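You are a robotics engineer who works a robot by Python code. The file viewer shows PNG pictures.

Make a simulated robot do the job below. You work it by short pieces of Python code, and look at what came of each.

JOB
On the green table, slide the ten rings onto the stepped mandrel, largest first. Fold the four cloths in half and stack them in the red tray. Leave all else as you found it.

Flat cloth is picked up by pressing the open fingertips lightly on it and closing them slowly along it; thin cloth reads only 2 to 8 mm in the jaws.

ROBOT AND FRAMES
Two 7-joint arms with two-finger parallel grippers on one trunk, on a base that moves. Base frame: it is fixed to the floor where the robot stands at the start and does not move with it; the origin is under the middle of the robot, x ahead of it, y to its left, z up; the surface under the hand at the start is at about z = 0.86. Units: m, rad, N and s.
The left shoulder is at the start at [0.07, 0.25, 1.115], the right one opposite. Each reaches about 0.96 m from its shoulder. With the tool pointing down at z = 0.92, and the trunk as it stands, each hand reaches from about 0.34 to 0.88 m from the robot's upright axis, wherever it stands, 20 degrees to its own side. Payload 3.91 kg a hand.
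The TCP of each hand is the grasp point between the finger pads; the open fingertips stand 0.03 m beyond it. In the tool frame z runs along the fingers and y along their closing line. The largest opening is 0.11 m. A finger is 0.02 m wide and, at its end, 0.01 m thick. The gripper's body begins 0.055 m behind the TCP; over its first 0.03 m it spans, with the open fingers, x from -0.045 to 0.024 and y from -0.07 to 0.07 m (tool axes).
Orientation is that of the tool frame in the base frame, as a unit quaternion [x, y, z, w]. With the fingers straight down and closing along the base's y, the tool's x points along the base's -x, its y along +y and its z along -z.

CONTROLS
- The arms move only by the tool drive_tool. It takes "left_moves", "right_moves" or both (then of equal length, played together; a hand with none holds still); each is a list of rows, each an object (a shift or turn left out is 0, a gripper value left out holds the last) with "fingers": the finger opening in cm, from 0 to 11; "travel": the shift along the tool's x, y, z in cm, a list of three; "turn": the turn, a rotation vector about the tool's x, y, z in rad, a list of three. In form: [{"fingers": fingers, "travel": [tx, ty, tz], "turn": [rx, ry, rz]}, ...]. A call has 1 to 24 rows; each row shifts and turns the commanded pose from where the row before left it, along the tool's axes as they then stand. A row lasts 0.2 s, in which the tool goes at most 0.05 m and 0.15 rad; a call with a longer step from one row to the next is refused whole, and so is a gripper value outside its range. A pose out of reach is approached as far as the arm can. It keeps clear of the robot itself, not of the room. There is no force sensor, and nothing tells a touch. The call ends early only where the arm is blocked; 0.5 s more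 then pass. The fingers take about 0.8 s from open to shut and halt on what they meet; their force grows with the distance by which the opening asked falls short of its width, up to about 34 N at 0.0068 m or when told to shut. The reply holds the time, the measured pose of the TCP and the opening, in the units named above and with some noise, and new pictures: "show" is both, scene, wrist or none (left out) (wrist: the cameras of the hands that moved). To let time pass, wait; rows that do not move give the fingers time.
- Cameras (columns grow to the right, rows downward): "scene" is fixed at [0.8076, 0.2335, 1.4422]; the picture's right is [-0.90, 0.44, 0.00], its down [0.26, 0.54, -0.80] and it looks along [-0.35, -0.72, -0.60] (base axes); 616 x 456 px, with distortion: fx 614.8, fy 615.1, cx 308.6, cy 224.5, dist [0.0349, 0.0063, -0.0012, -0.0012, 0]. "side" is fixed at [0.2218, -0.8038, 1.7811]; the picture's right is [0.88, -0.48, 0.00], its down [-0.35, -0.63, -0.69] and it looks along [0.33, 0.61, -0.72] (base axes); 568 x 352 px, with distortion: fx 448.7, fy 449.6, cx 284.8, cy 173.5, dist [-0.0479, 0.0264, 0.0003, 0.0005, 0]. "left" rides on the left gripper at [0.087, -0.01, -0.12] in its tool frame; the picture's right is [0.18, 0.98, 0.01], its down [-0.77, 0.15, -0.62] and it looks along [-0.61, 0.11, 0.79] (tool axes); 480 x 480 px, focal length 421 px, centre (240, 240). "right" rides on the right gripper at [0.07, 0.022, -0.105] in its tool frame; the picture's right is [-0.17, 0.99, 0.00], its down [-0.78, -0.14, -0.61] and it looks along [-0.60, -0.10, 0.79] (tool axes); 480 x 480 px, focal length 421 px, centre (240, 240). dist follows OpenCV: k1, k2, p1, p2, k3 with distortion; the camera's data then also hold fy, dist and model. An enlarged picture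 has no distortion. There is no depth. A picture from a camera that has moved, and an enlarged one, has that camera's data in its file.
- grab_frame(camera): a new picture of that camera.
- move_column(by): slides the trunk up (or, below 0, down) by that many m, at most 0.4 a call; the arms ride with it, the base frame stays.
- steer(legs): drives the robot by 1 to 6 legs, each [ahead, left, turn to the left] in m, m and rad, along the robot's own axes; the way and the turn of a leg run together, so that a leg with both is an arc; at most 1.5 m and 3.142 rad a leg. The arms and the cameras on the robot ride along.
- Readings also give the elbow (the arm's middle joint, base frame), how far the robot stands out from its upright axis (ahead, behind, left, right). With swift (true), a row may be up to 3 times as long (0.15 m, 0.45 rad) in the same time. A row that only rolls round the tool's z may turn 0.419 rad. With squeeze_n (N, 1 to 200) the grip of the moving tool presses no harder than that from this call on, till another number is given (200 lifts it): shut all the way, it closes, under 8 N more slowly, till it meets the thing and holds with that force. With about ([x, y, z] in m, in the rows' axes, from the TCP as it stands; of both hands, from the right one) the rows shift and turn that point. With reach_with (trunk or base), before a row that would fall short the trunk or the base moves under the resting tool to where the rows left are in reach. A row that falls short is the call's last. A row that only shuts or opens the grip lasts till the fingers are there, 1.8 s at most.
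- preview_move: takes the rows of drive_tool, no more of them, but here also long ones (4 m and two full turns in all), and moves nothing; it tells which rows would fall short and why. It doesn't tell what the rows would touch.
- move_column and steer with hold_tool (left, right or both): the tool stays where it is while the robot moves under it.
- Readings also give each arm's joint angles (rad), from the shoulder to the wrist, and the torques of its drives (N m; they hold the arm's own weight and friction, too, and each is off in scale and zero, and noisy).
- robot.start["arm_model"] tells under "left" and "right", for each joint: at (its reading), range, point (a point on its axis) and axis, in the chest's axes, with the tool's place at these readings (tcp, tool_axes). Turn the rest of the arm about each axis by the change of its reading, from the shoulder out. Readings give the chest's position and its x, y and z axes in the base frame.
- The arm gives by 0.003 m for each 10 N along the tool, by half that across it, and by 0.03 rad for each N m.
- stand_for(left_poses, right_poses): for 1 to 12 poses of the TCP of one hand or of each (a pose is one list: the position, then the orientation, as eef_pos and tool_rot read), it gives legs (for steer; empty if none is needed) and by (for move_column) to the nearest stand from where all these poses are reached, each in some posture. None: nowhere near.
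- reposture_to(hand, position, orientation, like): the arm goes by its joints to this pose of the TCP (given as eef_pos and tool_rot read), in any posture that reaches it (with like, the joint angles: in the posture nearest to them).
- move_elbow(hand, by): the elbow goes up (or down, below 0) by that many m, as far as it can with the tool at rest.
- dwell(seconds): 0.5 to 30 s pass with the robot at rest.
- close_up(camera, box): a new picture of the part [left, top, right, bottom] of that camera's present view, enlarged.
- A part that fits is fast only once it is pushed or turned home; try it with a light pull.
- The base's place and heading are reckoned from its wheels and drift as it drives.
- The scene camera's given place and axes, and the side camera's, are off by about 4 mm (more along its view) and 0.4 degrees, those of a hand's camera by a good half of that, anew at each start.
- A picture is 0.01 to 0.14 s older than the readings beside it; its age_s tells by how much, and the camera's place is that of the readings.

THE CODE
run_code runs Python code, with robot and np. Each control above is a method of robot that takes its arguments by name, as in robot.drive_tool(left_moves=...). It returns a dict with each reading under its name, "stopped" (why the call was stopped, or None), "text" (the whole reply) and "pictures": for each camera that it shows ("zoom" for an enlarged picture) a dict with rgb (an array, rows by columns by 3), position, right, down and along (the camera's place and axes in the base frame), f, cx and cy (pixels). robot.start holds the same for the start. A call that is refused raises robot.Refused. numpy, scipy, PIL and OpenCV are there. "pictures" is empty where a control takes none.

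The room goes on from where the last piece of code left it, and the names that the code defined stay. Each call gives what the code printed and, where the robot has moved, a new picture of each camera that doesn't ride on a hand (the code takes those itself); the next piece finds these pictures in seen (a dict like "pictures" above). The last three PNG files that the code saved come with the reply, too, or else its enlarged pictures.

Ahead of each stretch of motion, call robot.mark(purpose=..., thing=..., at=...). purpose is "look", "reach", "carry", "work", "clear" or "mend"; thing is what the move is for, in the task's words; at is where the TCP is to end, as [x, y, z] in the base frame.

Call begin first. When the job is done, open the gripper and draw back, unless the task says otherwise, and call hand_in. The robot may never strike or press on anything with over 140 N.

Request:
begin()

```text
The code runs in /workdir/runs/start0.
clock: 0.0
left_eef_pos: [0.5771, -0.0168, 1.0691]
left_tool_rot: [0.003, 1.0, 0.0, 0.002]
left_grip_width: 0.11
left_joint angles: [1.663, 0.232, -1.312, 1.52, -1.499, 1.852, -1.836]
left_joint torques: [26.83, 1.6, 10.86, 0.01, -0.42, 0.02, 0.06]
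left_elbow: [0.462, 0.3229, 1.1569]
right_eef_pos: [0.4309, -0.3733, 1.1052]
right_tool_rot: [0.002, 1.0, -0.001, -0.004]
right_grip_width: 0.11
right_joint angles: [1.667, 1.255, -1.134, 2.098, -1.258, 2.007, -2.22]
right_joint torques: [14.74, -3.08, 6.78, -1.17, -0.13, 0.13, 0.0]
right_elbow: [0.2099, -0.6251, 1.137]
trunk travel left (down, up): [-0.55, 0.39]
robot x, y, heading: [-0.0006, -0.0003, -0.0]
stands out: [0.63, 0.29, 0.4, 0.71]
chest position: [0.0045, -0.0017, 1.1148]
chest axes: [[1.0, 0.0, -0.0037], [0.0, 1.0, 0.0015], [0.0037, -0.0015, 1.0]]
at 0 s; pictures: scene, side
```

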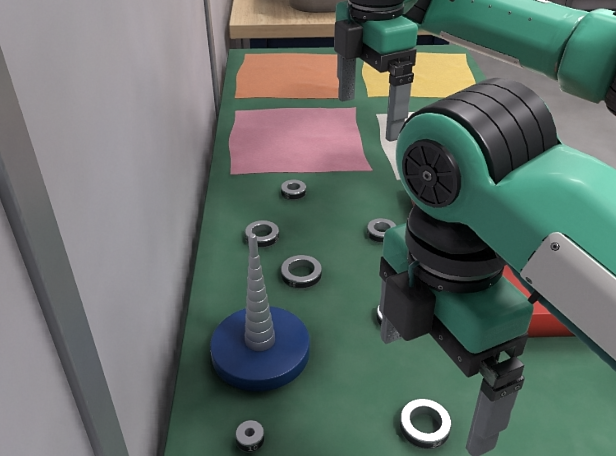

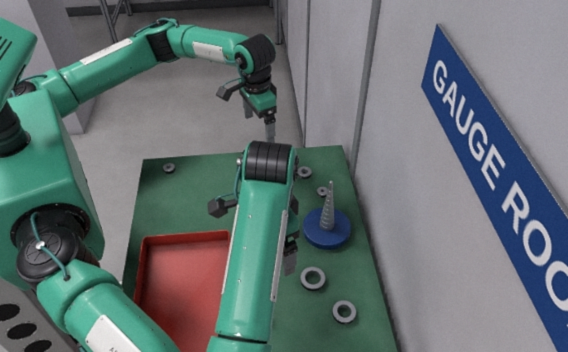

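```python
import numpy as np, cv2, json
from PIL import Image
print(robot.start.keys())
for k,v in robot.start.items():
    if k not in('pictures',): print(k, v)
for k,v in robot.start['pictures'].items():
    print(k,{a:(b if a!='rgb' else b.shape) for a,b in v.items()})
P={}
for c in ['left','right']:
    r=robot.grab_frame(camera=c)
    p=r['pictures'][c]; P[c]=p
    print(c,{a:(b if a!='rgb' else b.shape) for a,b in p.items()})
    Image.fromarray(p['rgb']).resize((960,960),Image.LANCZOS).save(f'{c}0.png')
```

```text
dict_keys(['stopped', 'text', 'clock', 'left_eef_pos', 'left_tool_rot', 'left_grip_width', 'left_joint angles', 'left_joint torques', 'left_elbow', 'right_eef_pos', 'right_tool_rot', 'right_grip_width', 'right_joint angles', 'right_joint torques', 'right_elbow', 'trunk travel left (down, up)', 'robot x, y, heading', 'stands out', 'chest position', 'chest axes', 'pictures', 'arm_model'])
stopped None
text clock: 0.0
left_eef_pos: [0.5771, -0.0168, 1.0691]
left_tool_rot: [0.003, 1.0, 0.0, 0.002]
left_grip_width: 0.11
left_joint angles: [1.663, 0.232, -1.312, 1.52, -1.499, 1.852, -1.836]
left_joint torques: [26.83, 1.6, 10.86, 0.01, -0.42, 0.02, 0.06]
left_elbow: [0.462, 0.3229, 1.1569]
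right_eef_pos: [0.4309, -0.3733, 1.1052]
right_tool_rot: [0.002, 1.0, -0.001, -0.004]
right_grip_width: 0.11
right_joint angles: [1.667, 1.255, -1.134, 2.098, -1.258, 2.007, -2.22]
right_joint torques: [14.74, -3.08, 6.78, -1.17, -0.13, 0.13, 0.0]
right_elbow: [0.2099, -0.6251, 1.137]
trunk travel left (down, up): [-0.55, 0.39]
robot x, y, heading: [-0.0006, -0.0003, -0.0]
stands out: [0.63, 0.29, 0.4, 0.71]
chest position: [0.0045, -0.0017, 1.1148]
chest axes: [[1.0, 0.0, -0.0037], [0.0, 1.0, 0.0015], [0.0037, -0.0015, 1.0]]
clock 0.0
left_eef_pos [0.5771, -0.0168, 1.0691]
left_tool_rot [0.003, 1.0, 0.0, 0.002]
left_grip_width 0.11
left_joint angles [1.663, 0.232, -1.312, 1.52, -1.499, 1.852, -1.836]
left_joint torques [26.83, 1.6, 10.86, 0.01, -0.42, 0.02, 0.06]
left_elbow [0.462, 0.3229, 1.1569]
right_eef_pos [0.4309, -0.3733, 1.1052]
right_tool_rot [0.002, 1.0, -0.001, -0.004]
right_grip_width 0.11
right_joint angles [1.667, 1.255, -1.134, 2.098, -1.258, 2.007, -2.22]
right_joint torques [14.74, -3.08, 6.78, -1.17, -0.13, 0.13, 0.0]
right_elbow [0.2099, -0.6251, 1.137]
trunk travel left (down, up) [-0.55, 0.39]
robot x, y, heading [-0.0006, -0.0003, -0.0]
stands out [0.63, 0.29, 0.4, 0.71]
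chest position [0.0045, -0.0017, 1.1148]
chest axes [[1.0, 0.0, -0.0037], [0.0, 1.0, 0.0015], [0.0037, -0.0015, 1.0]]
arm_model {'left': {'at': [1.66382, 0.23161, -1.31196, 1.52018, -1.49854, 1.85127, -1.83678], 'range': [[-1.15192, 2.96706], [-0.40143, 2.56563], [-2.56563, 2.56563], [0.03491, 2.51327], [-2.86234, 2.86234], [-2.00713, 2.00713], [-3.00197, 3.00197]], 'point': [[0.0659, 0.1761, 0.0003], [0.0659, 0.2517, 0.0002], [0.1821, 0.2792, 0.0114], [0.4573, 0.3247, 0.0432], [0.5055, 0.2204, 0.0782], [0.5671, -0.013, 0.1491], [0.5677, -0.0131, 0.0941]], 'axis': [[0.0, -1.0, 0.0015], [-0.0965, 0.0015, 0.9953], [-0.9688, -0.2296, -0.0936], [0.1518, -0.2506, -0.9561], [-0.2449, 0.9276, -0.282], [0.966, 0.2582, 0.0102], [-0.0113, 0.0027, 0.9999]], 'slides': [False, False, False, False, False, False, False], 'tcp': [0.5692, -0.0135, -0.0409], 'tool_axes': [[-0.9999, 0.0048, -0.0113], [0.0048, 1.0, -0.0027], [0.0113, -0.0027, -0.9999]]}, 'right': {'at': [1.66644, 1.25454, -1.13516, 2.09754, -1.25803, 2.00765, -2.21936], 'range': [[-1.15192, 2.96706], [-0.40143, 2.56563], [-2.56563, 2.56563], [0.03491, 2.51327], [-2.86234, 2.86234], [-2.00713, 2.00713], [-3.00197, 3.00197]], 'point': [[0.0659, -0.1727, 0.0008], [0.0659, -0.2483, 0.001], [0.103, -0.3624, 0.0048], [0.206, -0.6228, 0.024], [0.2846, -0.5509, 0.0794], [0.4228, -0.3692, 0.1851], [0.4228, -0.3694, 0.1301]], 'axis': [[0.0, -1.0, 0.0015], [0.0992, -0.0015, -0.9951], [0.3095, -0.9503, 0.0323], [-0.4891, -0.13, 0.8625], [0.5493, 0.7222, 0.4203], [-0.7951, 0.6064, -0.0028], [0.0003, -0.0042, -1.0]], 'slides': [False, False, False, False, False, False, False], 'tcp': [0.4229, -0.37, -0.0049], 'tool_axes': [[-1.0, 0.003, -0.0003], [0.003, 1.0, -0.0042], [0.0003, -0.0042, -1.0]]}}
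scene {'position': array([0.8076, 0.2335, 1.4422]), 'right': array([-0.8993,  0.4373,  0.    ]), 'down': array([ 0.2636,  0.5422, -0.7979]), 'along': array([-0.3489, -0.7175, -0.6028]), 'f': 614.8, 'cx': 308.6, 'cy': 224.5, 'fy': 615.1, 'dist': array([ 0.0349,  0.0063, -0.0012, -0.0012,  0.    ]), 'model': 'radial', 'age_s': 0.043, 'rgb': (456, 616, 3)}
right {'position': array([ 0.3615, -0.3504,  1.2107]), 'right': array([ 0.1755,  0.9844, -0.    ]), 'down': array([ 0.7827, -0.1395,  0.6065]), 'along': array([ 0.5971, -0.1065, -0.795 ]), 'f': 420.9, 'cx': 240.0, 'cy': 240.0, 'age_s': 0.034, 'rgb': (480, 480, 3)}
left {'position': array([ 0.4899, -0.0267,  1.189 ]), 'right': array([-0.175 ,  0.9846, -0.0078]), 'down': array([0.7724, 0.1422, 0.6191]), 'along': array([ 0.6106,  0.1023, -0.7853]), 'f': 420.9, 'cx': 240.0, 'cy': 240.0, 'age_s': 0.023, 'rgb': (480, 480, 3)}
side {'position': array([ 0.2218, -0.8038,  1.7811]), 'right': array([ 0.8776, -0.4793,  0.    ]), 'down': array([-0.3455, -0.6326, -0.6931]), 'along': array([ 0.3323,  0.6083, -0.7208]), 'f': 448.7, 'cx': 284.8, 'cy': 173.5, 'fy': 449.6, 'dist': array([-0.0479,  0.0264,  0.0003,  0.0005,  0.    ]), 'model': 'radial', 'age_s': 0.038, 'rgb': (352, 568, 3)}
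left {'position': array([ 0.4899, -0.0267,  1.189 ]), 'right': array([-0.175 ,  0.9846, -0.0078]), 'down': array([0.7724, 0.1422, 0.6191]), 'along': array([ 0.6106,  0.1023, -0.7853]), 'f': 420.9, 'cx': 240.0, 'cy': 240.0, 'age_s': 0.023, 'rgb': (480, 480, 3)}
right {'position': array([ 0.3615, -0.3504,  1.2107]), 'right': array([ 0.1755,  0.9844, -0.    ]), 'down': array([ 0.7827, -0.1395,  0.6065]), 'along': array([ 0.5971, -0.1065, -0.795 ]), 'f': 420.9, 'cx': 240.0, 'cy': 240.0, 'age_s': 0.034, 'rgb': (480, 480, 3)}
at 0 s; pictures: left0.png, right0.png
```

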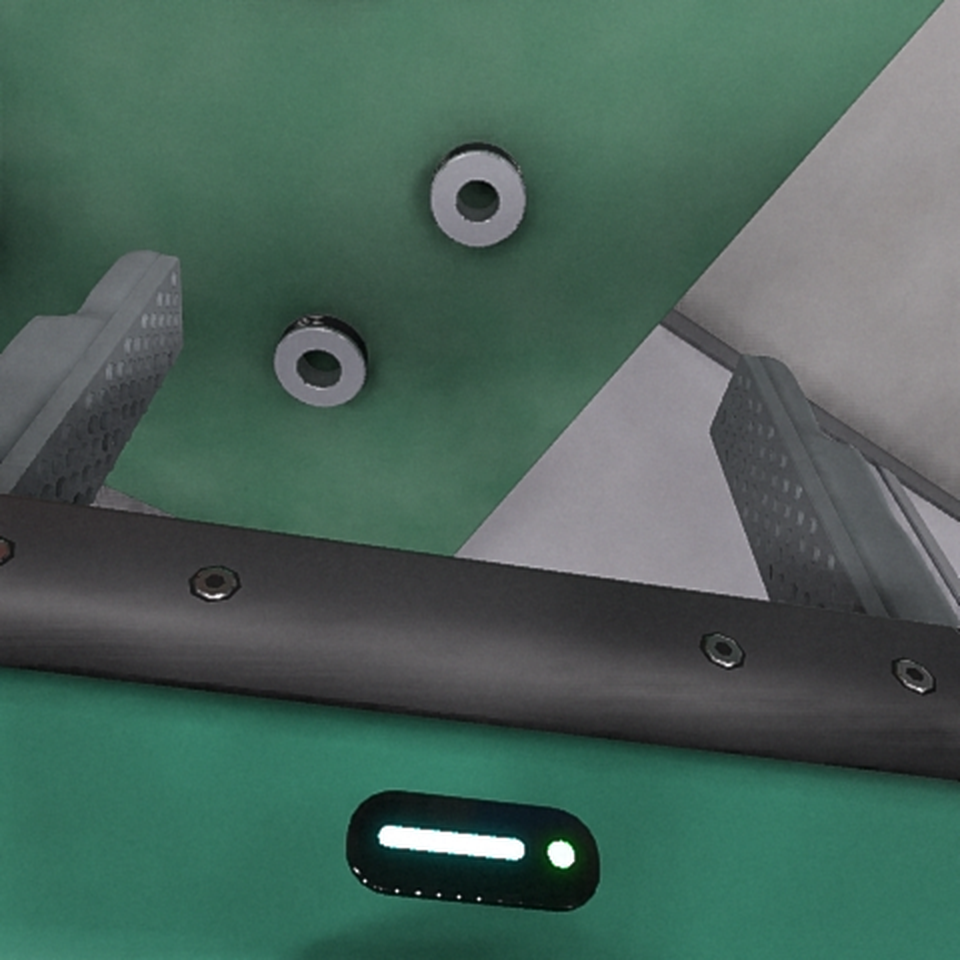

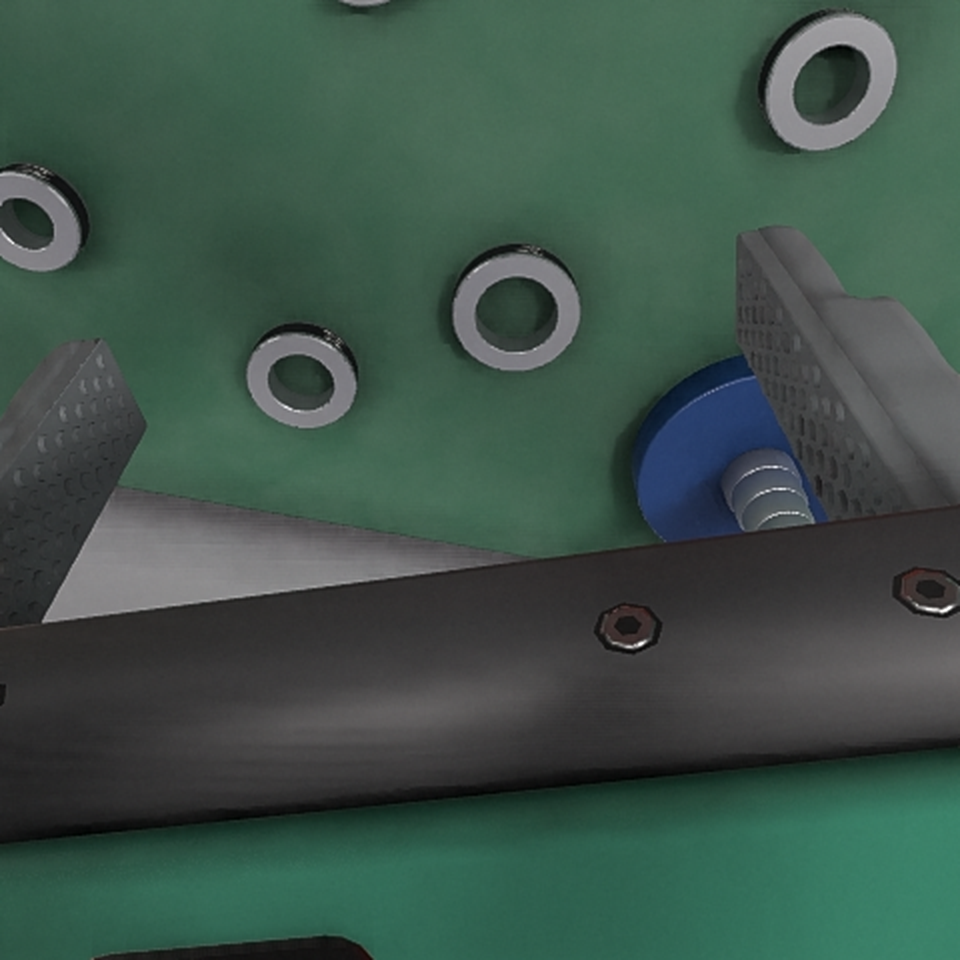

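```python
from scipy.spatial.transform import Rotation as Rot
from scipy.optimize import least_squares
def camK(p):
    return np.array([[p['f'],0,p['cx']],[0,p.get('fy',p['f']),p['cy']],[0,0,1.]])
def camR(p):
    M=np.array([p['right'],p['down'],p['along']],float)
    u,s,vt=np.linalg.svd(M); return u@vt
def rays(p,uv):
    uv=np.atleast_2d(np.array(uv,float))
    d=p.get('dist',None)
    n=cv2.undistortPoints(uv.reshape(-1,1,2),camK(p),None if d is None else np.array(d,float)).reshape(-1,2)
    return np.c_[n,np.ones(len(n))]@camR(p)
def onz(p,uv,z):
    r=rays(p,uv); o=np.array(p['position'],float)
    out=o+r*((z-o[2])/r[:,2])[:,None]
    return out[0] if np.ndim(uv)==1 else out
def proj(p,X):
    X1=np.atleast_2d(np.array(X,float))
    c=(X1-np.array(p['position']))@camR(p).T
    d=p.get('dist',None)
    uv,_=cv2.projectPoints(c,np.zeros(3),np.zeros(3),camK(p),np.zeros(5) if d is None else np.array(d,float))
    uv=uv.reshape(-1,2)
    return uv[0] if np.ndim(X)==1 else uv
def tri(obs):
    A=np.zeros((3,3));b=np.zeros(3)
    for p,uv in obs:
        r=rays(p,uv)[0]; r/=np.linalg.norm(r); M=np.eye(3)-np.outer(r,r); A+=M;b+=M@np.array(p['position'])
    X=np.linalg.solve(A,b)
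    return X,[np.round(proj(p,X)-np.array(uv),1) for p,uv in obs]
def zoom(cam,box,name=None):
    r=robot.close_up(camera=cam,box=box); p=r['pictures']['zoom']
    if name: Image.fromarray(p['rgb']).save(name)
    return p
def save(p,name,s=2):
    im=Image.fromarray(p['rgb'] if isinstance(p,dict) else p); im.resize((int(im.width*s),int(im.height*s)),Image.LANCZOS).save(name)
S0=robot.start['pictures']
z1=zoom('scene',[190,160,490,456],'z1.png')
print({a:(b if a!='rgb' else b.shape) for a,b in z1.items()})
z2=zoom('side',[120,130,400,352],'z2.png')
print({a:(b if a!='rgb' else b.shape) for a,b in z2.items()})
z3=zoom('scene',[200,10,500,210],'z3.png')
print({a:(b if a!='rgb' else b.shape) for a,b in z3.items()})
```

```text
{'position': array([0.8076, 0.2335, 1.4422]), 'right': array([-0.8993,  0.4373,  0.    ]), 'down': array([ 0.2636,  0.5422, -0.7979]), 'along': array([-0.3489, -0.7175, -0.6028]), 'f': 949.5, 'cx': 259.5, 'cy': 99.4, 'age_s': 0.043, 'rgb': (456, 616, 3)}
{'position': array([ 0.2218, -0.8038,  1.7811]), 'right': array([ 0.8776, -0.4793,  0.    ]), 'down': array([-0.3455, -0.6326, -0.6931]), 'along': array([ 0.3323,  0.6083, -0.7208]), 'f': 702.9, 'cx': 323.5, 'cy': 68.4, 'age_s': 0.038, 'rgb': (351, 568, 3)}
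{'position': array([0.8076, 0.2335, 1.4422]), 'right': array([-0.8993,  0.4373,  0.    ]), 'down': array([ 0.2636,  0.5422, -0.7979]), 'along': array([-0.3489, -0.7175, -0.6028]), 'f': 1265.2, 'cx': 223.0, 'cy': 461.9, 'age_s': 0.043, 'rgb': (456, 616, 3)}
at 0 s; pictures: z1.png, z2.png, z3.png
```

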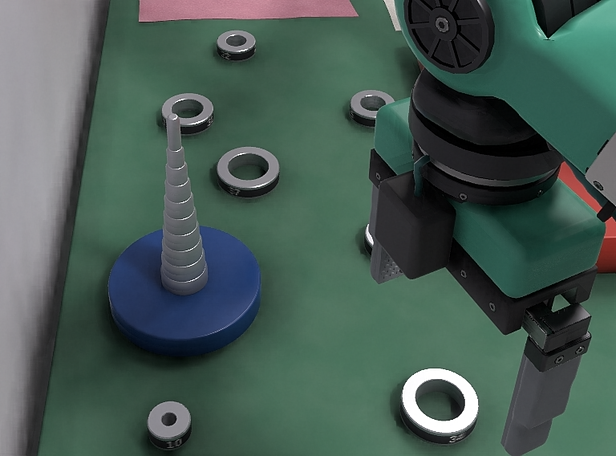

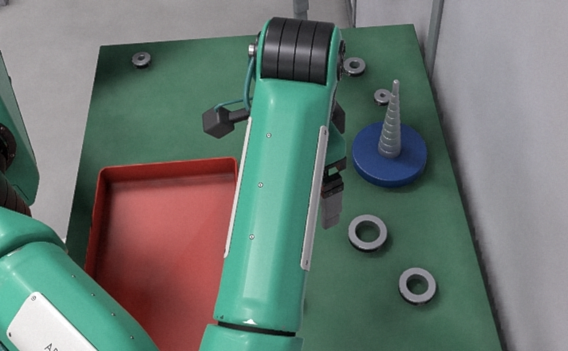

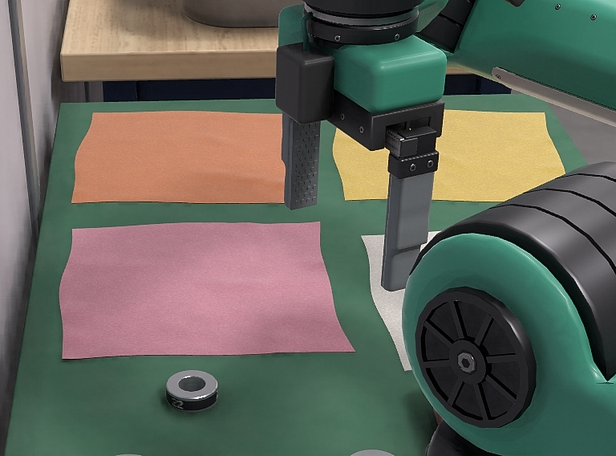

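```python
def topview(p,z=0.86,xr=(-0.1,1.0),yr=(-1.1,0.3),res=0.0015):
    xs=np.arange(xr[1],xr[0],-res); ys=np.arange(yr[1],yr[0],-res)
    Y,X=np.meshgrid(ys,xs)
    pts=np.c_[X.ravel(),Y.ravel(),np.full(X.size,z)]
    c=(pts-np.array(p['position']))@camR(p).T
    xn=c[:,0]/c[:,2]; yn=c[:,1]/c[:,2]
    d=p.get('dist',None)
    if d is not None:
        r2=xn**2+yn**2; k=1+d[0]*r2+d[1]*r2**2
        xn,yn=xn*k+2*d[2]*xn*yn+d[3]*(r2+2*xn**2), yn*k+d[2]*(r2+2*yn**2)+2*d[3]*xn*yn
    u=p['f']*xn+p['cx']; v=p.get('fy',p['f'])*yn+p['cy']
    u[c[:,2]<=0.01]=-10
    im=cv2.remap(p['rgb'],u.reshape(X.shape).astype(np.float32),v.reshape(X.shape).astype(np.float32),cv2.INTER_CUBIC)
    return im
def grid(im,xr,yr,res,step=0.1):
    im=im.copy()
    for x in np.arange(np.ceil(xr[0]/step)*step,xr[1],step):
        r=int(round((xr[1]-x)/res)); cv2.line(im,(0,r),(12,r),(255,255,0),1); cv2.putText(im,f'{x:.2f}',(14,r+4),0,0.4,(255,255,0),1)
        for y in np.arange(np.ceil(yr[0]/step)*step,yr[1],step):
            c=int(round((yr[1]-y)/res)); cv2.drawMarker(im,(c,r),(255,255,0),cv2.MARKER_CROSS,5,1)
    for y in np.arange(np.ceil(yr[0]/step)*step,yr[1],step):
        c=int(round((yr[1]-y)/res)); cv2.line(im,(c,0),(c,12),(255,255,0),1); cv2.putText(im,f'{y:.2f}',(c-16,24),0,0.4,(255,255,0),1)
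    return im
xr=(-0.3,1.0);yr=(-1.3,0.3);res=0.0016
Image.fromarray(grid(topview(S0['scene'],0.86,xr,yr,res),xr,yr,res)).save('t1.png')
Image.fromarray(grid(topview(S0['side'],0.86,xr,yr,res),xr,yr,res)).save('t2.png')
zm=zoom('scene',[190,225,330,395],'zm.png')
print({a:(b if a!='rgb' else b.shape) for a,b in zm.items()})
```

```text
{'position': array([0.8076, 0.2335, 1.4422]), 'right': array([-0.8993,  0.4373,  0.    ]), 'down': array([ 0.2636,  0.5422, -0.7979]), 'along': array([-0.3489, -0.7175, -0.6028]), 'f': 1651.2, 'cx': 438.2, 'cy': -1.4, 'age_s': 0.043, 'rgb': (456, 616, 3)}
at 0 s; pictures: t1.png, t2.png, zm.png
```

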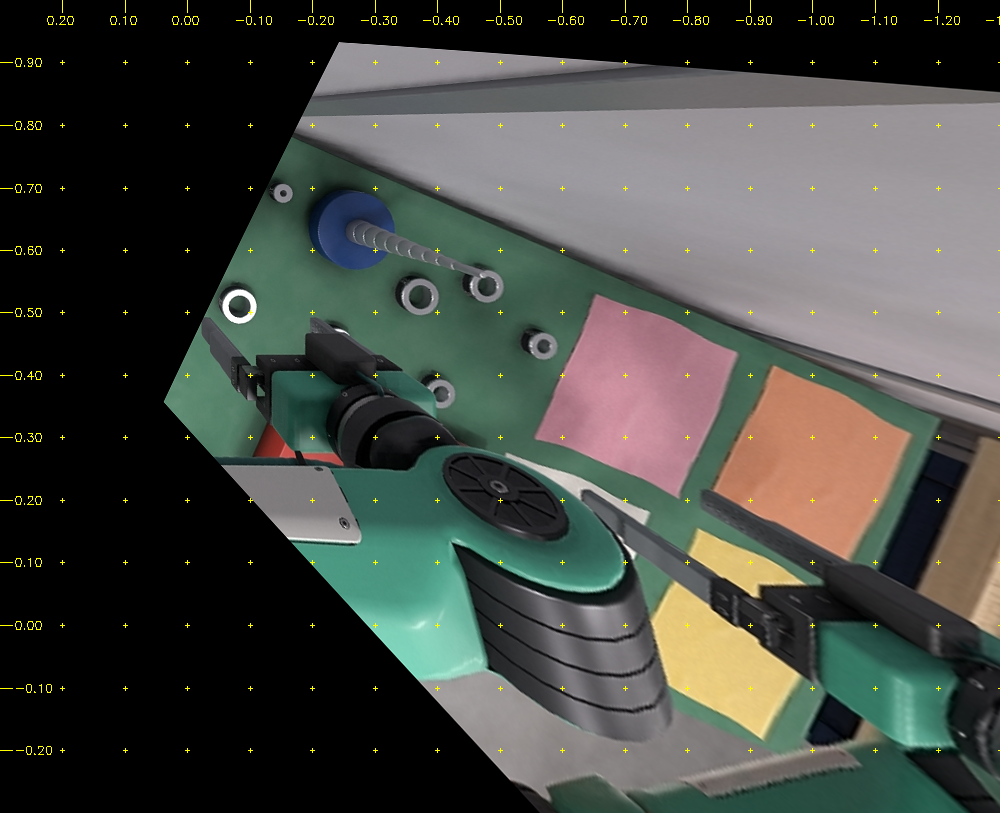

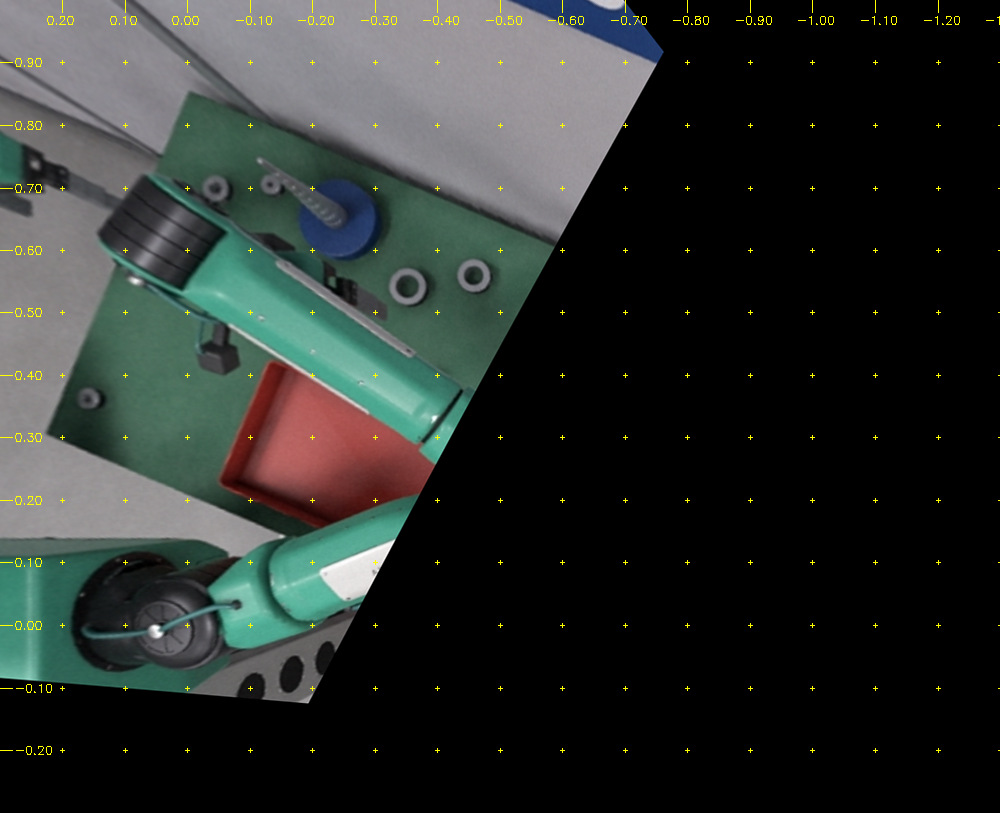

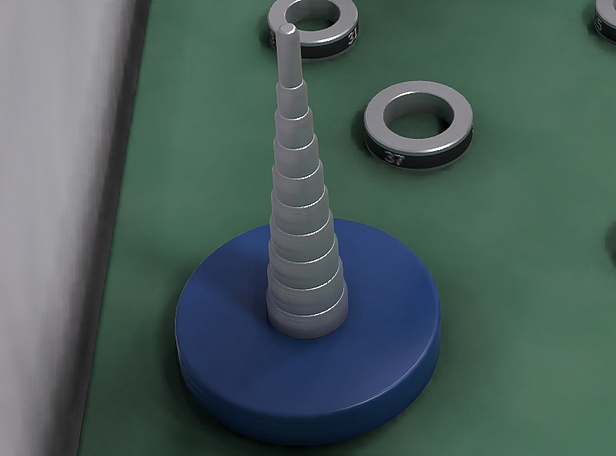

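```python
L0=P['left'];R0=P['right']
for nm,p,uv in [('L a',L0,(239,99.5)),('L b',L0,(160,183)),('R1',R0,(414,41)),('R2',R0,(258,156)),('R3',R0,(151,190)),('R4',R0,(12,110)),('R5',R0,(182,-12))]:
    print(nm,onz(p,uv,0.876))
for nm,uv in [('37',(301,267.5)),('31',(262,230)),('22',(293,186)),('25',(381,226)),('34',(426,420)),('10',(250,432))]:
    print(nm,onz(S0['scene'],uv,0.876))
print(tri([(R0,(258,156)),(S0['scene'],(301,267.5)),(z2,(368,231))]))
print(tri([(R0,(151,190)),(S0['scene'],(262,230)),(z2,(417,284))]))
print(tri([(zm,(288,29)),(z2,(396,82))]))
ims=[]
for cam,box in [('scene',[390,390,460,455]),('scene',[220,405,290,456]),('scene',[260,165,330,215]),('scene',[350,205,420,255])]:
    ims.append(zoom(cam,box)['rgb'])
Image.fromarray(np.vstack([np.hstack(ims[:2]),np.hstack(ims[2:])])).save('a.png')
ims=[]
for cam,box in [('left',[200,60,280,140]),('left',[120,140,200,220]),('right',[370,0,460,90]),('right',[0,70,80,150])]:
    ims.append(zoom(cam,box)['rgb'])
Image.fromarray(np.vstack([np.hstack(ims[:2]),np.hstack(ims[2:])])).save('b.png')
```

```text
L a [ 0.60135032 -0.0101336   0.876     ]
L b [ 0.68443696 -0.06424708  0.876     ]
R1 [ 0.4541943  -0.23702116  0.876     ]
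R2 [ 0.52533013 -0.36374732  0.876     ]
R3 [ 0.54177196 -0.46545656  0.876     ]
R4 [ 0.45018377 -0.55368999  0.876     ]
R5 [ 0.39164375 -0.39623448  0.876     ]
37 [ 0.53304254 -0.35540497  0.876     ]
31 [ 0.54916235 -0.45878334  0.876     ]
22 [ 0.45677527 -0.54734736  0.876     ]
25 [ 0.38241773 -0.38878591  0.876     ]
34 [ 0.51865708 -0.07254361  0.876     ]
10 [ 0.69384156 -0.14134937  0.876     ]
(array([ 0.53248635, -0.36129231,  0.87233715]), [array([3.8, 5. ]), array([-1.4, -0.6]), array([-3.1,  3.4])])
(array([ 0.5487488 , -0.46478112,  0.87300749]), [array([3.5, 4.6]), array([-1.2, -0.7]), array([-3.3,  3.4])])
(array([ 0.63902584, -0.25259558,  1.04156603]), [array([-4.9, -0.7]), array([-1.3,  0.2])])
at 0 s; pictures: a.png, b.png
```

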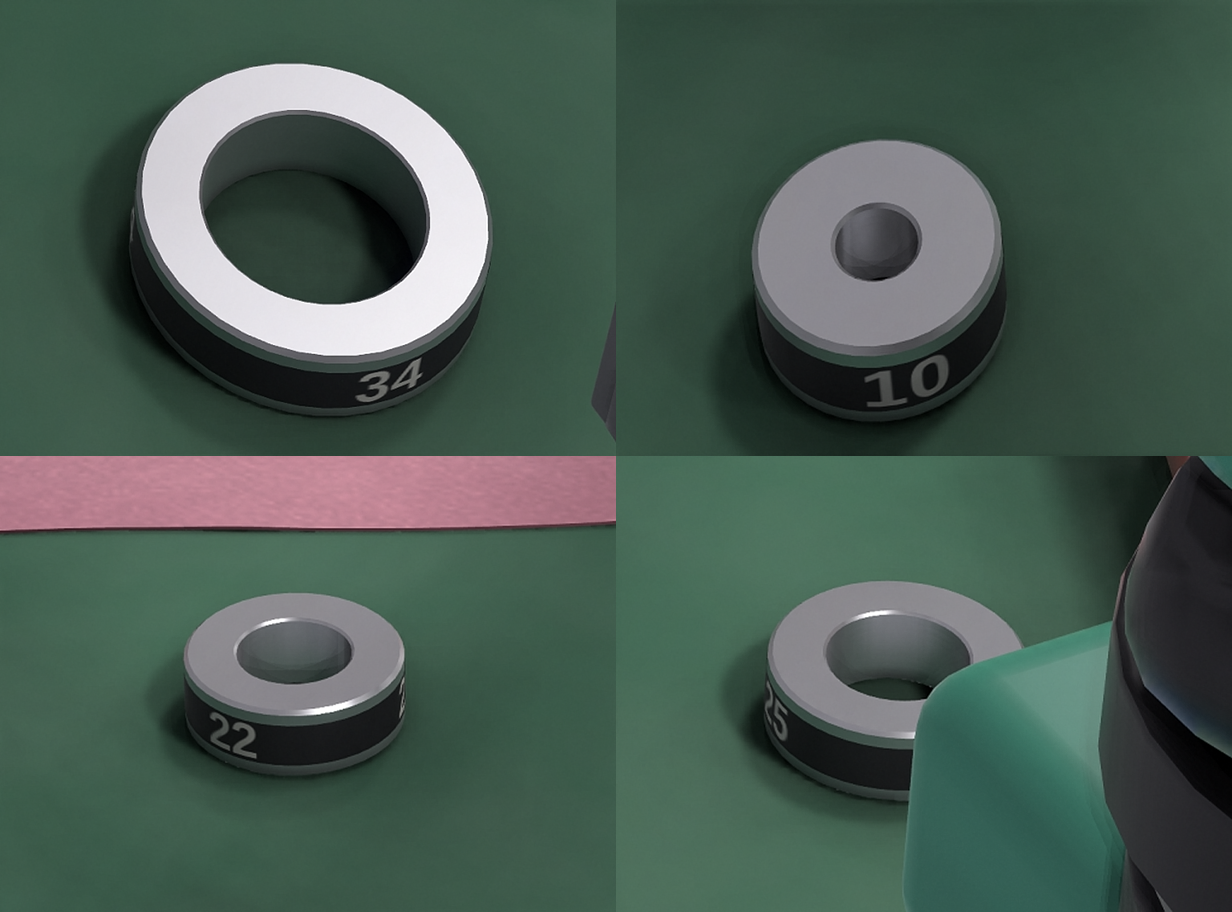

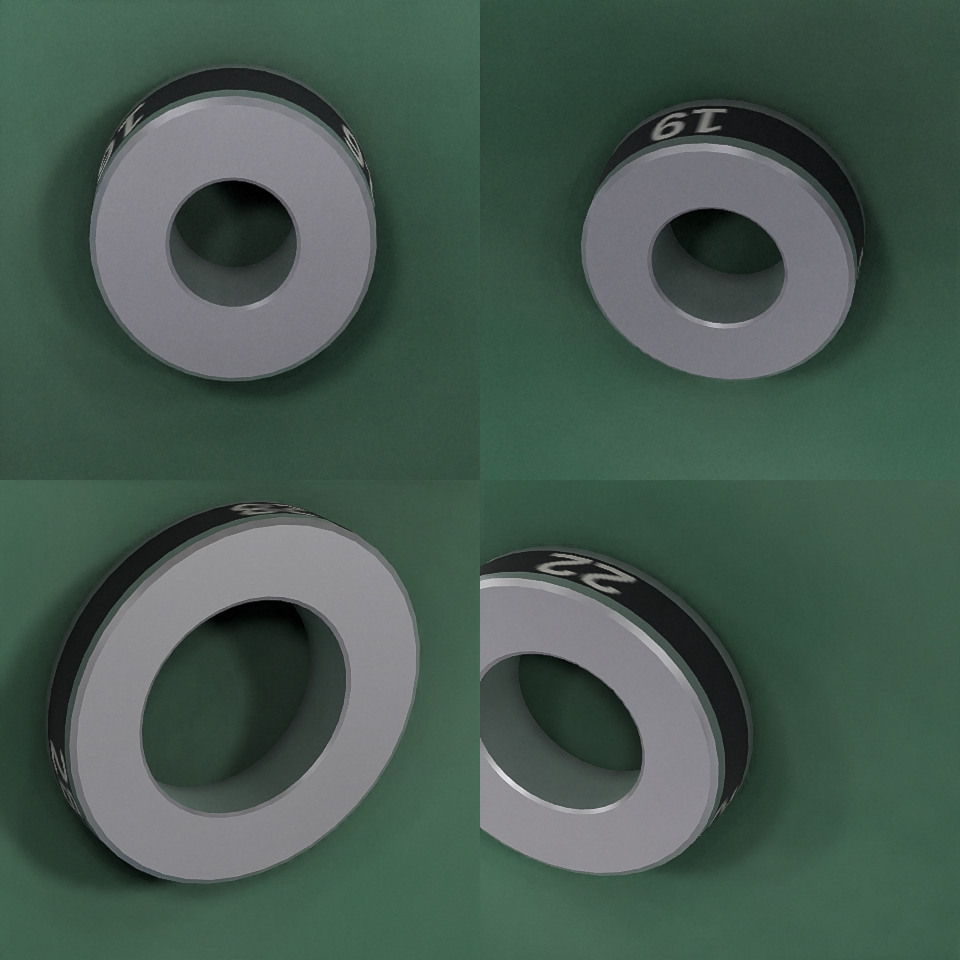

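```python
zA=zoom('scene',[210,228,310,304]); zB=zoom('scene',[210,285,310,361])
Image.fromarray(np.vstack([zA['rgb'],zB['rgb']])).resize((924,1368),Image.LANCZOS).save('a.png')
zC=zoom('side',[190,120,330,290]); zD=zoom('side',[190,30,330,150])
Image.fromarray(np.vstack([zC['rgb'],zD['rgb']])).resize((1136,1404),Image.LANCZOS).save('b.png')
zE=zoom('side',[130,145,210,195]); zF=zoom('side',[285,165,375,255])
Image.fromarray(np.vstack([zE['rgb'],zF['rgb']])).save('c.png')
```

```text
at 0 s; pictures: a.png, b.png, c.png
```

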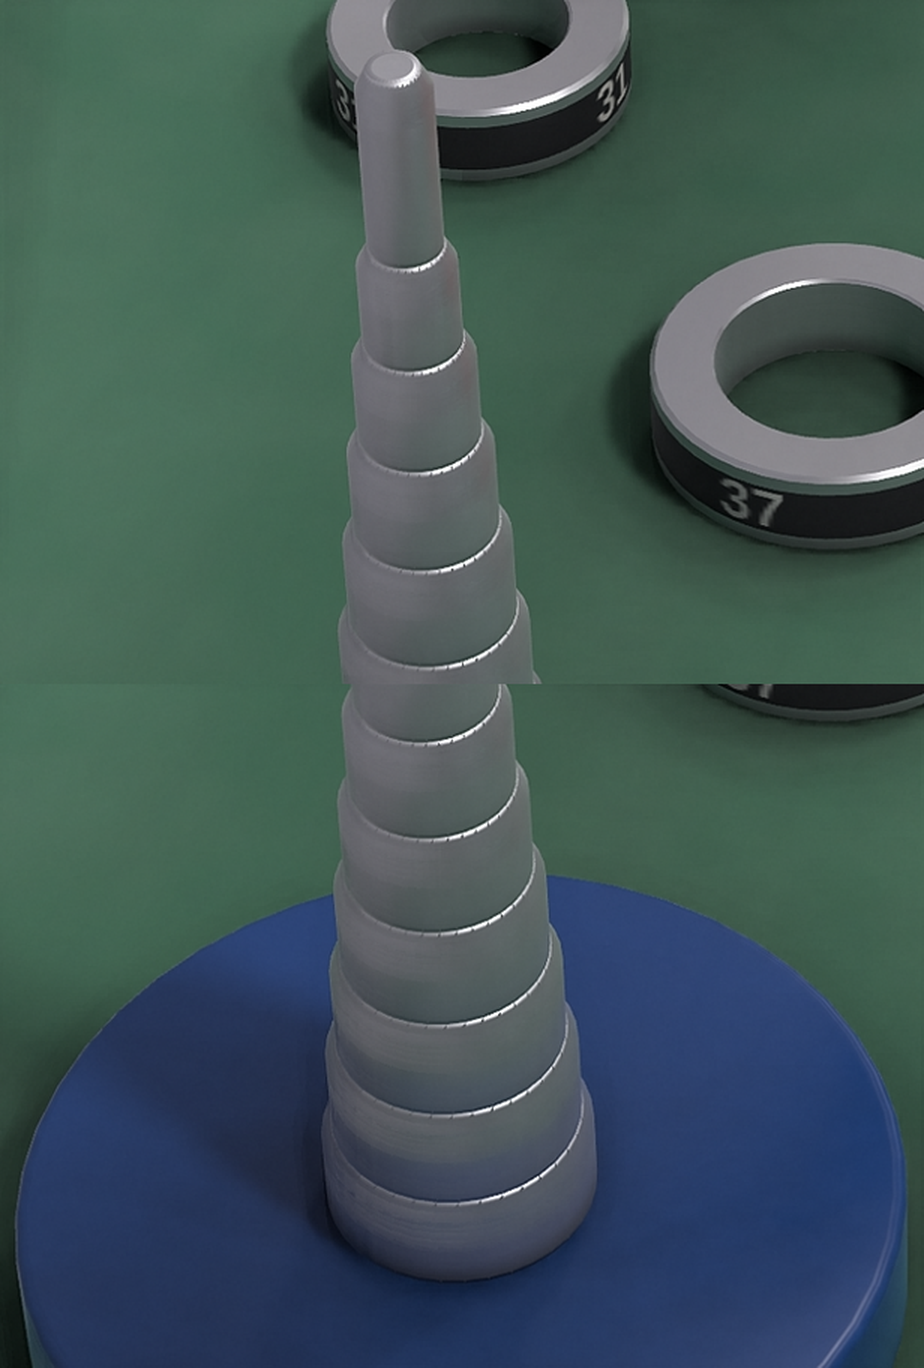

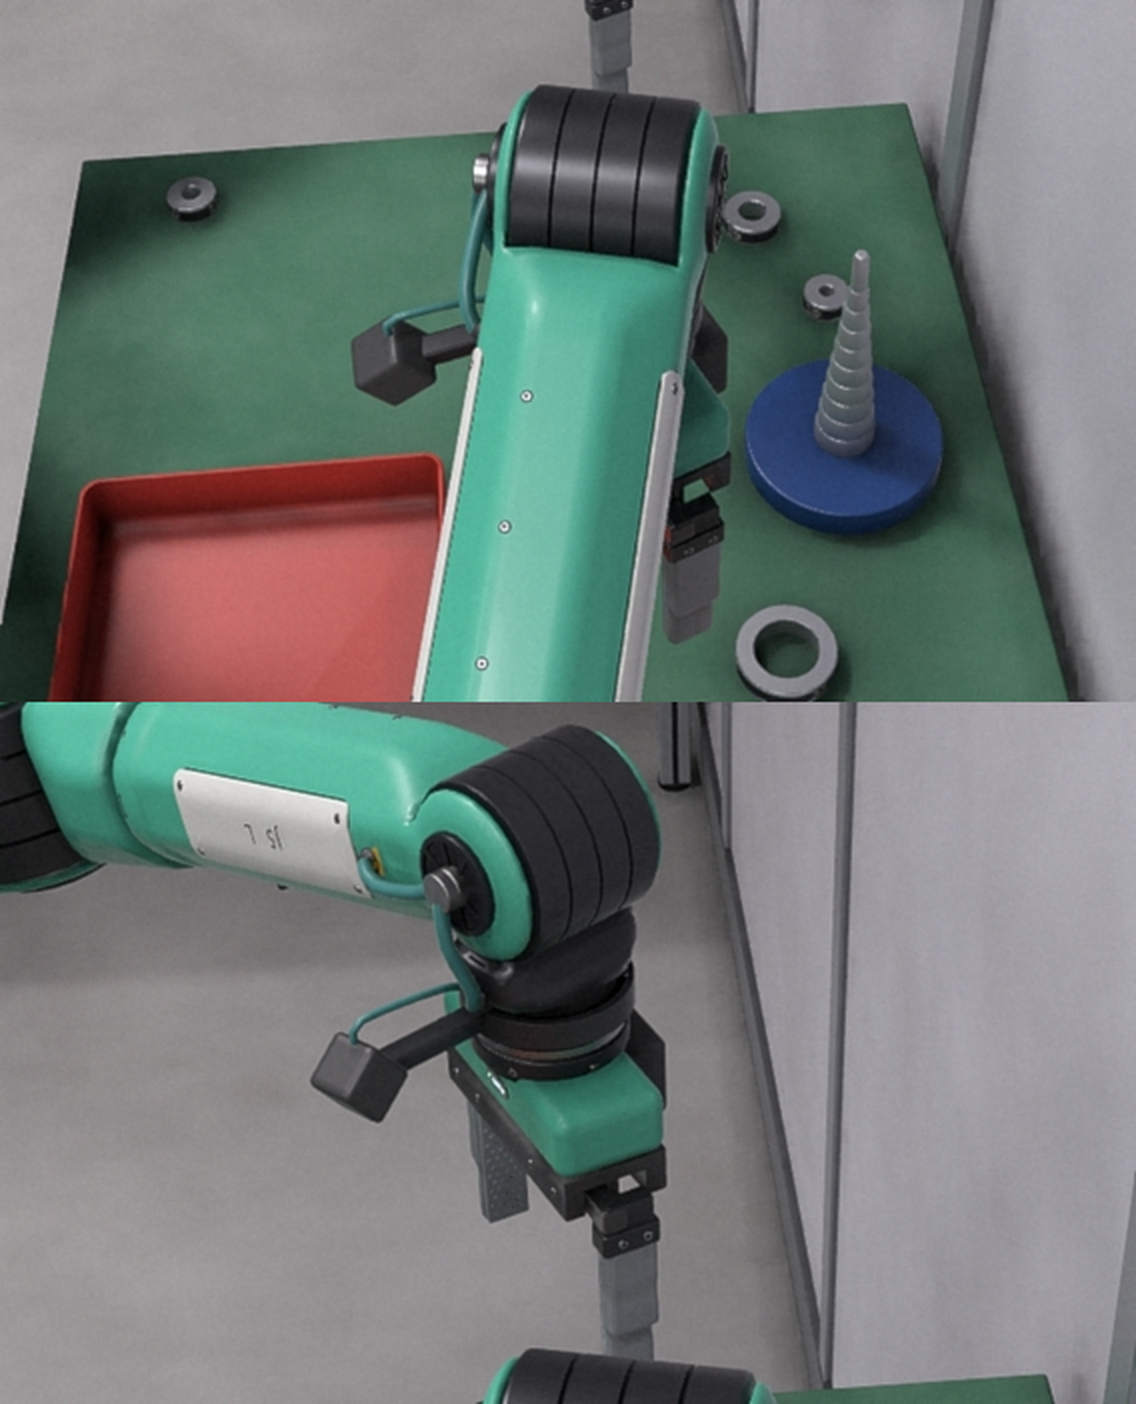

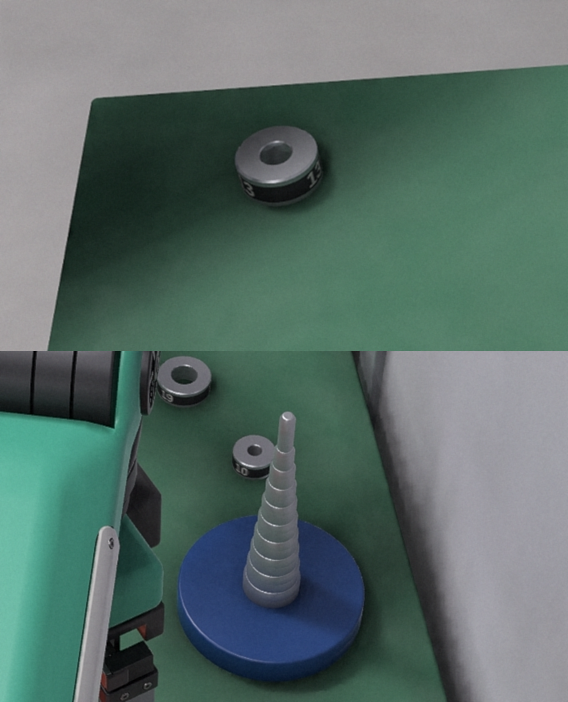

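```python
from scipy.ndimage import map_coordinates, gaussian_filter
def basis(n):
    n=np.array(n,float);n/=np.linalg.norm(n)
    a=np.array([1.,0,0]);a=a-n*(a@n);a/=np.linalg.norm(a)
    return a,np.cross(n,a),n
def circ(C,r,n=(0,0,1),N=90,th=None):
    a,b,n=basis(n)
    t=np.linspace(0,2*np.pi,N,endpoint=False) if th is None else np.array(th)
    return np.array(C)+r*(np.cos(t)[:,None]*a+np.sin(t)[:,None]*b)
def zoom_at(cam,full,X,rad):
    uv=proj(full,X); d=(np.array(X)-full['position'])@camR(full)[2]
    h=max(rad/d*full['f'],20); H,W=full['rgb'].shape[:2]
    box=[max(0,uv[0]-h),max(0,uv[1]-h),min(W,uv[0]+h),min(H,uv[1]+h)]
    return zoom(cam,[int(round(b)) for b in box])
def onplane(p,uv,C,n):
    r=rays(p,uv);o=np.array(p['position']);n=np.array(n,float)
    return o+r*(((np.array(C)-o)@n)/(r@n))[:,None]
def face_edges(p,C,bore,n=(0,0,1),N=90,thr=14,wall=0.011):
    # radial scans from the middle of the top face, inward and outward, to the first colour change
    im=gaussian_filter(p['rgb'].astype(float),(0.7,0.7,0)); H,W=im.shape[:2]
    rm=bore/2+wall/2; res={'in':[],'out':[]}
    a,b,n=basis(n)
    mid=proj(p,circ(C,rm,n,N)); ok=(mid[:,0]>2)&(mid[:,0]<W-3)&(mid[:,1]>2)&(mid[:,1]<H-3)
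    col=np.array([map_coordinates(im[:,:,c],[mid[ok,1],mid[ok,0]],order=1) for c in range(3)]).T
    ref=np.median(col,0)
    for t in np.linspace(0,2*np.pi,N,endpoint=False):
        d=np.cos(t)*a+np.sin(t)*b
        for key,sg in(('in',-1),('out',1)):
            rr=rm+sg*np.linspace(0,min(wall*0.85,rm*0.9),120)
            uv=proj(p,np.array(C)+rr[:,None]*d)
            v=np.array([map_coordinates(im[:,:,c],[uv[:,1],uv[:,0]],order=1,cval=np.nan) for c in range(3)]).T
            if np.isnan(v[0]).any() or np.abs(v[0]-ref).max()>35: continue
            dv=np.abs(v-np.median(v[:8],0)).mean(1)
            k=np.where(dv>thr)[0]
            if len(k)==0 or k[0]<3: continue
            k=k[0]; step=np.linalg.norm(uv[1]-uv[0]); w=max(2,int(2.0/step))
            g=np.abs(np.gradient(v,axis=0)).mean(1); lo=max(0,k-w);hi=min(len(g),k+w+1)
            if np.isnan(g[lo:hi]).any(): continue
            j=lo+np.argmax(g[lo:hi]); res[key].append(uv[j])
    return np.array(res['in']),np.array(res['out'])
def fit_face(p,C,bore,n=(0,0,1),radii=None,iters=3,freen=False):
    # radii None: keep the plane, fit radii; else fit the 3D centre
    C=np.array(C,float); n=np.array(n,float)
    for it in range(iters):
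        ei,eo=face_edges(p,C,bore,n)
        a,b,nn=basis(n)
        def un(x):
            if radii is None: return C+x[0]*a+x[1]*b,nn,x[2],x[3]
            m=nn+(x[3]*a+x[4]*b if freen else 0)
            return C+x[:3],m/np.linalg.norm(m),radii[0],radii[1]
        def f(x):
            c,m,ri,ro=un(x)
            return np.r_[np.linalg.norm(onplane(p,ei,c,m)-c,axis=1)-ri,np.linalg.norm(onplane(p,eo,c,m)-c,axis=1)-ro]*1000
        x0=[0,0,bore/2,bore/2+0.01] if radii is None else [0,0,0]+([0,0] if freen else [])
        s=least_squares(f,x0,loss='soft_l1',f_scale=0.3,x_scale=0.001)
        s=least_squares(f,s.x,loss='cauchy',f_scale=0.1,x_scale=0.001)
        C,n,ri,ro=un(s.x)
    return dict(C=C,n=n,ri=ri,ro=ro,ei=ei,eo=eo,mad=np.median(np.abs(s.fun)),nin=int((np.abs(s.fun)<0.2).sum()),p=p)
def draw_fit(F):
    im=F['p']['rgb'].copy()
    for uv in list(F['ei'])+list(F['eo']): cv2.circle(im,tuple(np.round(uv).astype(int)),1,(255,0,0),-1)
    for r in(F['ri'],F['ro']):
        for uv in proj(F['p'],circ(F['C'],r,F['n'],40)): cv2.circle(im,tuple(np.round(uv).astype(int)),1,(0,255,255),-1)
    return im
def sheet(ims,name,cols=3,size=400):
    ims=[cv2.resize(i,(size,int(size*i.shape[0]/i.shape[1])),interpolation=cv2.INTER_AREA) for i in ims]
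    h=max(i.shape[0] for i in ims); rows=(len(ims)+cols-1)//cols
    out=np.zeros((rows*h,cols*size,3),np.uint8)
    for k,i in enumerate(ims): out[(k//cols)*h:(k//cols)*h+i.shape[0],(k%cols)*size:(k%cols+1)*size]=i
    Image.fromarray(out).save(name)
ZT=0.874
FULL={'left':L0,'right':R0,'scene':S0['scene'],'side':S0['side']}
lst=[('left',16,(239,99.5)),('left',19,(160,183)),('right',28,(414,41)),('right',37,(258,156)),('right',31,(151,190)),('right',22,(12,110)),
('scene',37,(301,267.5)),('scene',31,(262,230)),('scene',22,(293,186)),('scene',25,(381,226)),('scene',34,(426,420)),('scene',10,(250,432)),
('side',37,(313,277.5)),('side',31,(344,311)),('side',13,(169.5,166.5)),('side',19,(305,171.5)),('side',10,(323,190))]
F0={};ims=[]
for cam,b,uv in lst:
    X=onz(FULL[cam],uv,ZT); p=zoom_at(cam,FULL[cam],X,b/2000+0.02)
    try:
        F=fit_face(p,X,b/1000); F0[(cam,b)]=F; ims.append(draw_fit(F))
        print(cam,b,F['C'].round(4),'di %.2f do %.2f mad %.3f n %d'%(F['ri']*2000,F['ro']*2000,F['mad'],F['nin']))
    except Exception as e: print(cam,b,e); ims.append(p['rgb'])
sheet(ims,'a.png',cols=5,size=280)
```

```text
left 16 [ 0.6031 -0.01    0.874 ] di 17.09 do 34.64 mad 0.035 n 147
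left 19 [ 0.6875 -0.0648  0.874 ] di 19.97 do 37.76 mad 0.076 n 145
right 28 [ 0.4565 -0.2349  0.874 ] di 28.46 do 45.63 mad 0.019 n 154
right 37 [ 0.5282 -0.364   0.874 ] di 36.51 do 54.55 mad 0.093 n 114
right 31 [ 0.5448 -0.4673  0.874 ] di 31.04 do 48.63 mad 0.103 n 120
right 22 [ 0.4527 -0.5553  0.874 ] di 22.47 do 39.90 mad 0.080 n 93
scene 37 [ 0.532  -0.3572  0.874 ] di 37.73 do 55.21 mad 0.081 n 132
scene 31 [ 0.5487 -0.4612  0.874 ] di 31.74 do 49.15 mad 0.104 n 124
scene 22 [ 0.4553 -0.5493  0.874 ] di 22.87 do 40.25 mad 0.065 n 149
scene 25 [ 0.3804 -0.3888  0.874 ] di 25.91 do 43.40 mad 0.062 n 107
scene 34 [ 0.5173 -0.0746  0.874 ] di 34.93 do 52.41 mad 0.010 n 180
scene 10 [ 0.6939 -0.1429  0.874 ] di 10.93 do 28.36 mad 0.010 n 179
side 37 [ 0.5378 -0.3593  0.874 ] di 37.02 do 56.24 mad 0.071 n 135
side 31 [ 0.555  -0.4634  0.874 ] di 31.02 do 50.22 mad 0.076 n 131
side 13 [0.3615 0.1436 0.874 ] di 12.87 do 32.77 mad 0.151 n 111
side 19 [ 0.693  -0.0568  0.874 ] di 18.89 do 38.58 mad 0.121 n 113
side 10 [ 0.6989 -0.1434  0.874 ] di 10.01 do 29.41 mad 0.142 n 104
at 0 s; pictures: a.png
```

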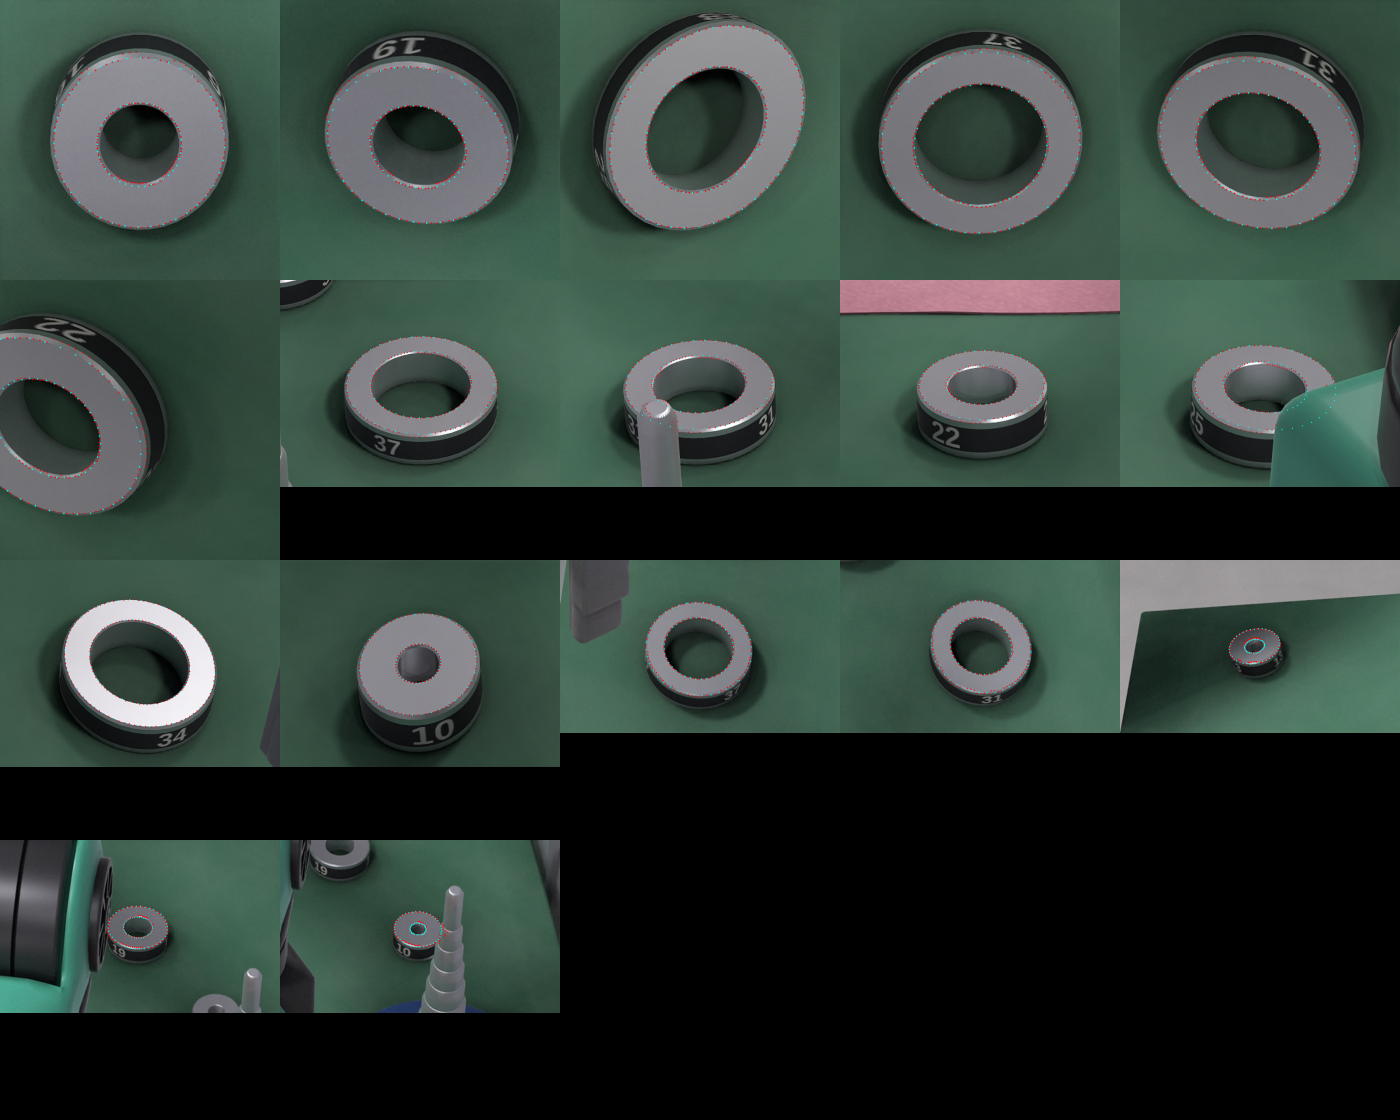

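```python
def overlay(p,curves,s=2,cols=None,rad=1):
    im=cv2.resize(p['rgb'],None,fx=s,fy=s,interpolation=cv2.INTER_CUBIC)
    pal=[(255,0,0),(0,255,255),(255,255,0),(255,0,255),(0,255,0)]
    for k,c in enumerate(curves):
        for uv in proj(p,c):
            q=(uv+0.5)*s-0.5
            if np.abs(q).max()<1e4: cv2.circle(im,tuple(np.round(q).astype(int)),rad,pal[(cols[k] if cols else k)%5],-1)
    return im
F=F0[('scene',34)];C=F['C']
im1=overlay(F['p'],[circ(C-[0,0,h],0.027,N=60) for h in (0.0132,0.0142,0.0152)]+[circ(C-[0,0,h],0.017,N=60) for h in (0.0135,0.0145,0.0155)],cols=[0,1,2,0,1,2])
Image.fromarray(im1).save('a.png')
zA=zoom('scene',[205,228,315,310]); zB=zoom('scene',[205,305,315,395])
save(zA,'b.png');save(zB,'c.png')
```

```text
at 0 s; pictures: a.png, b.png, c.png
```

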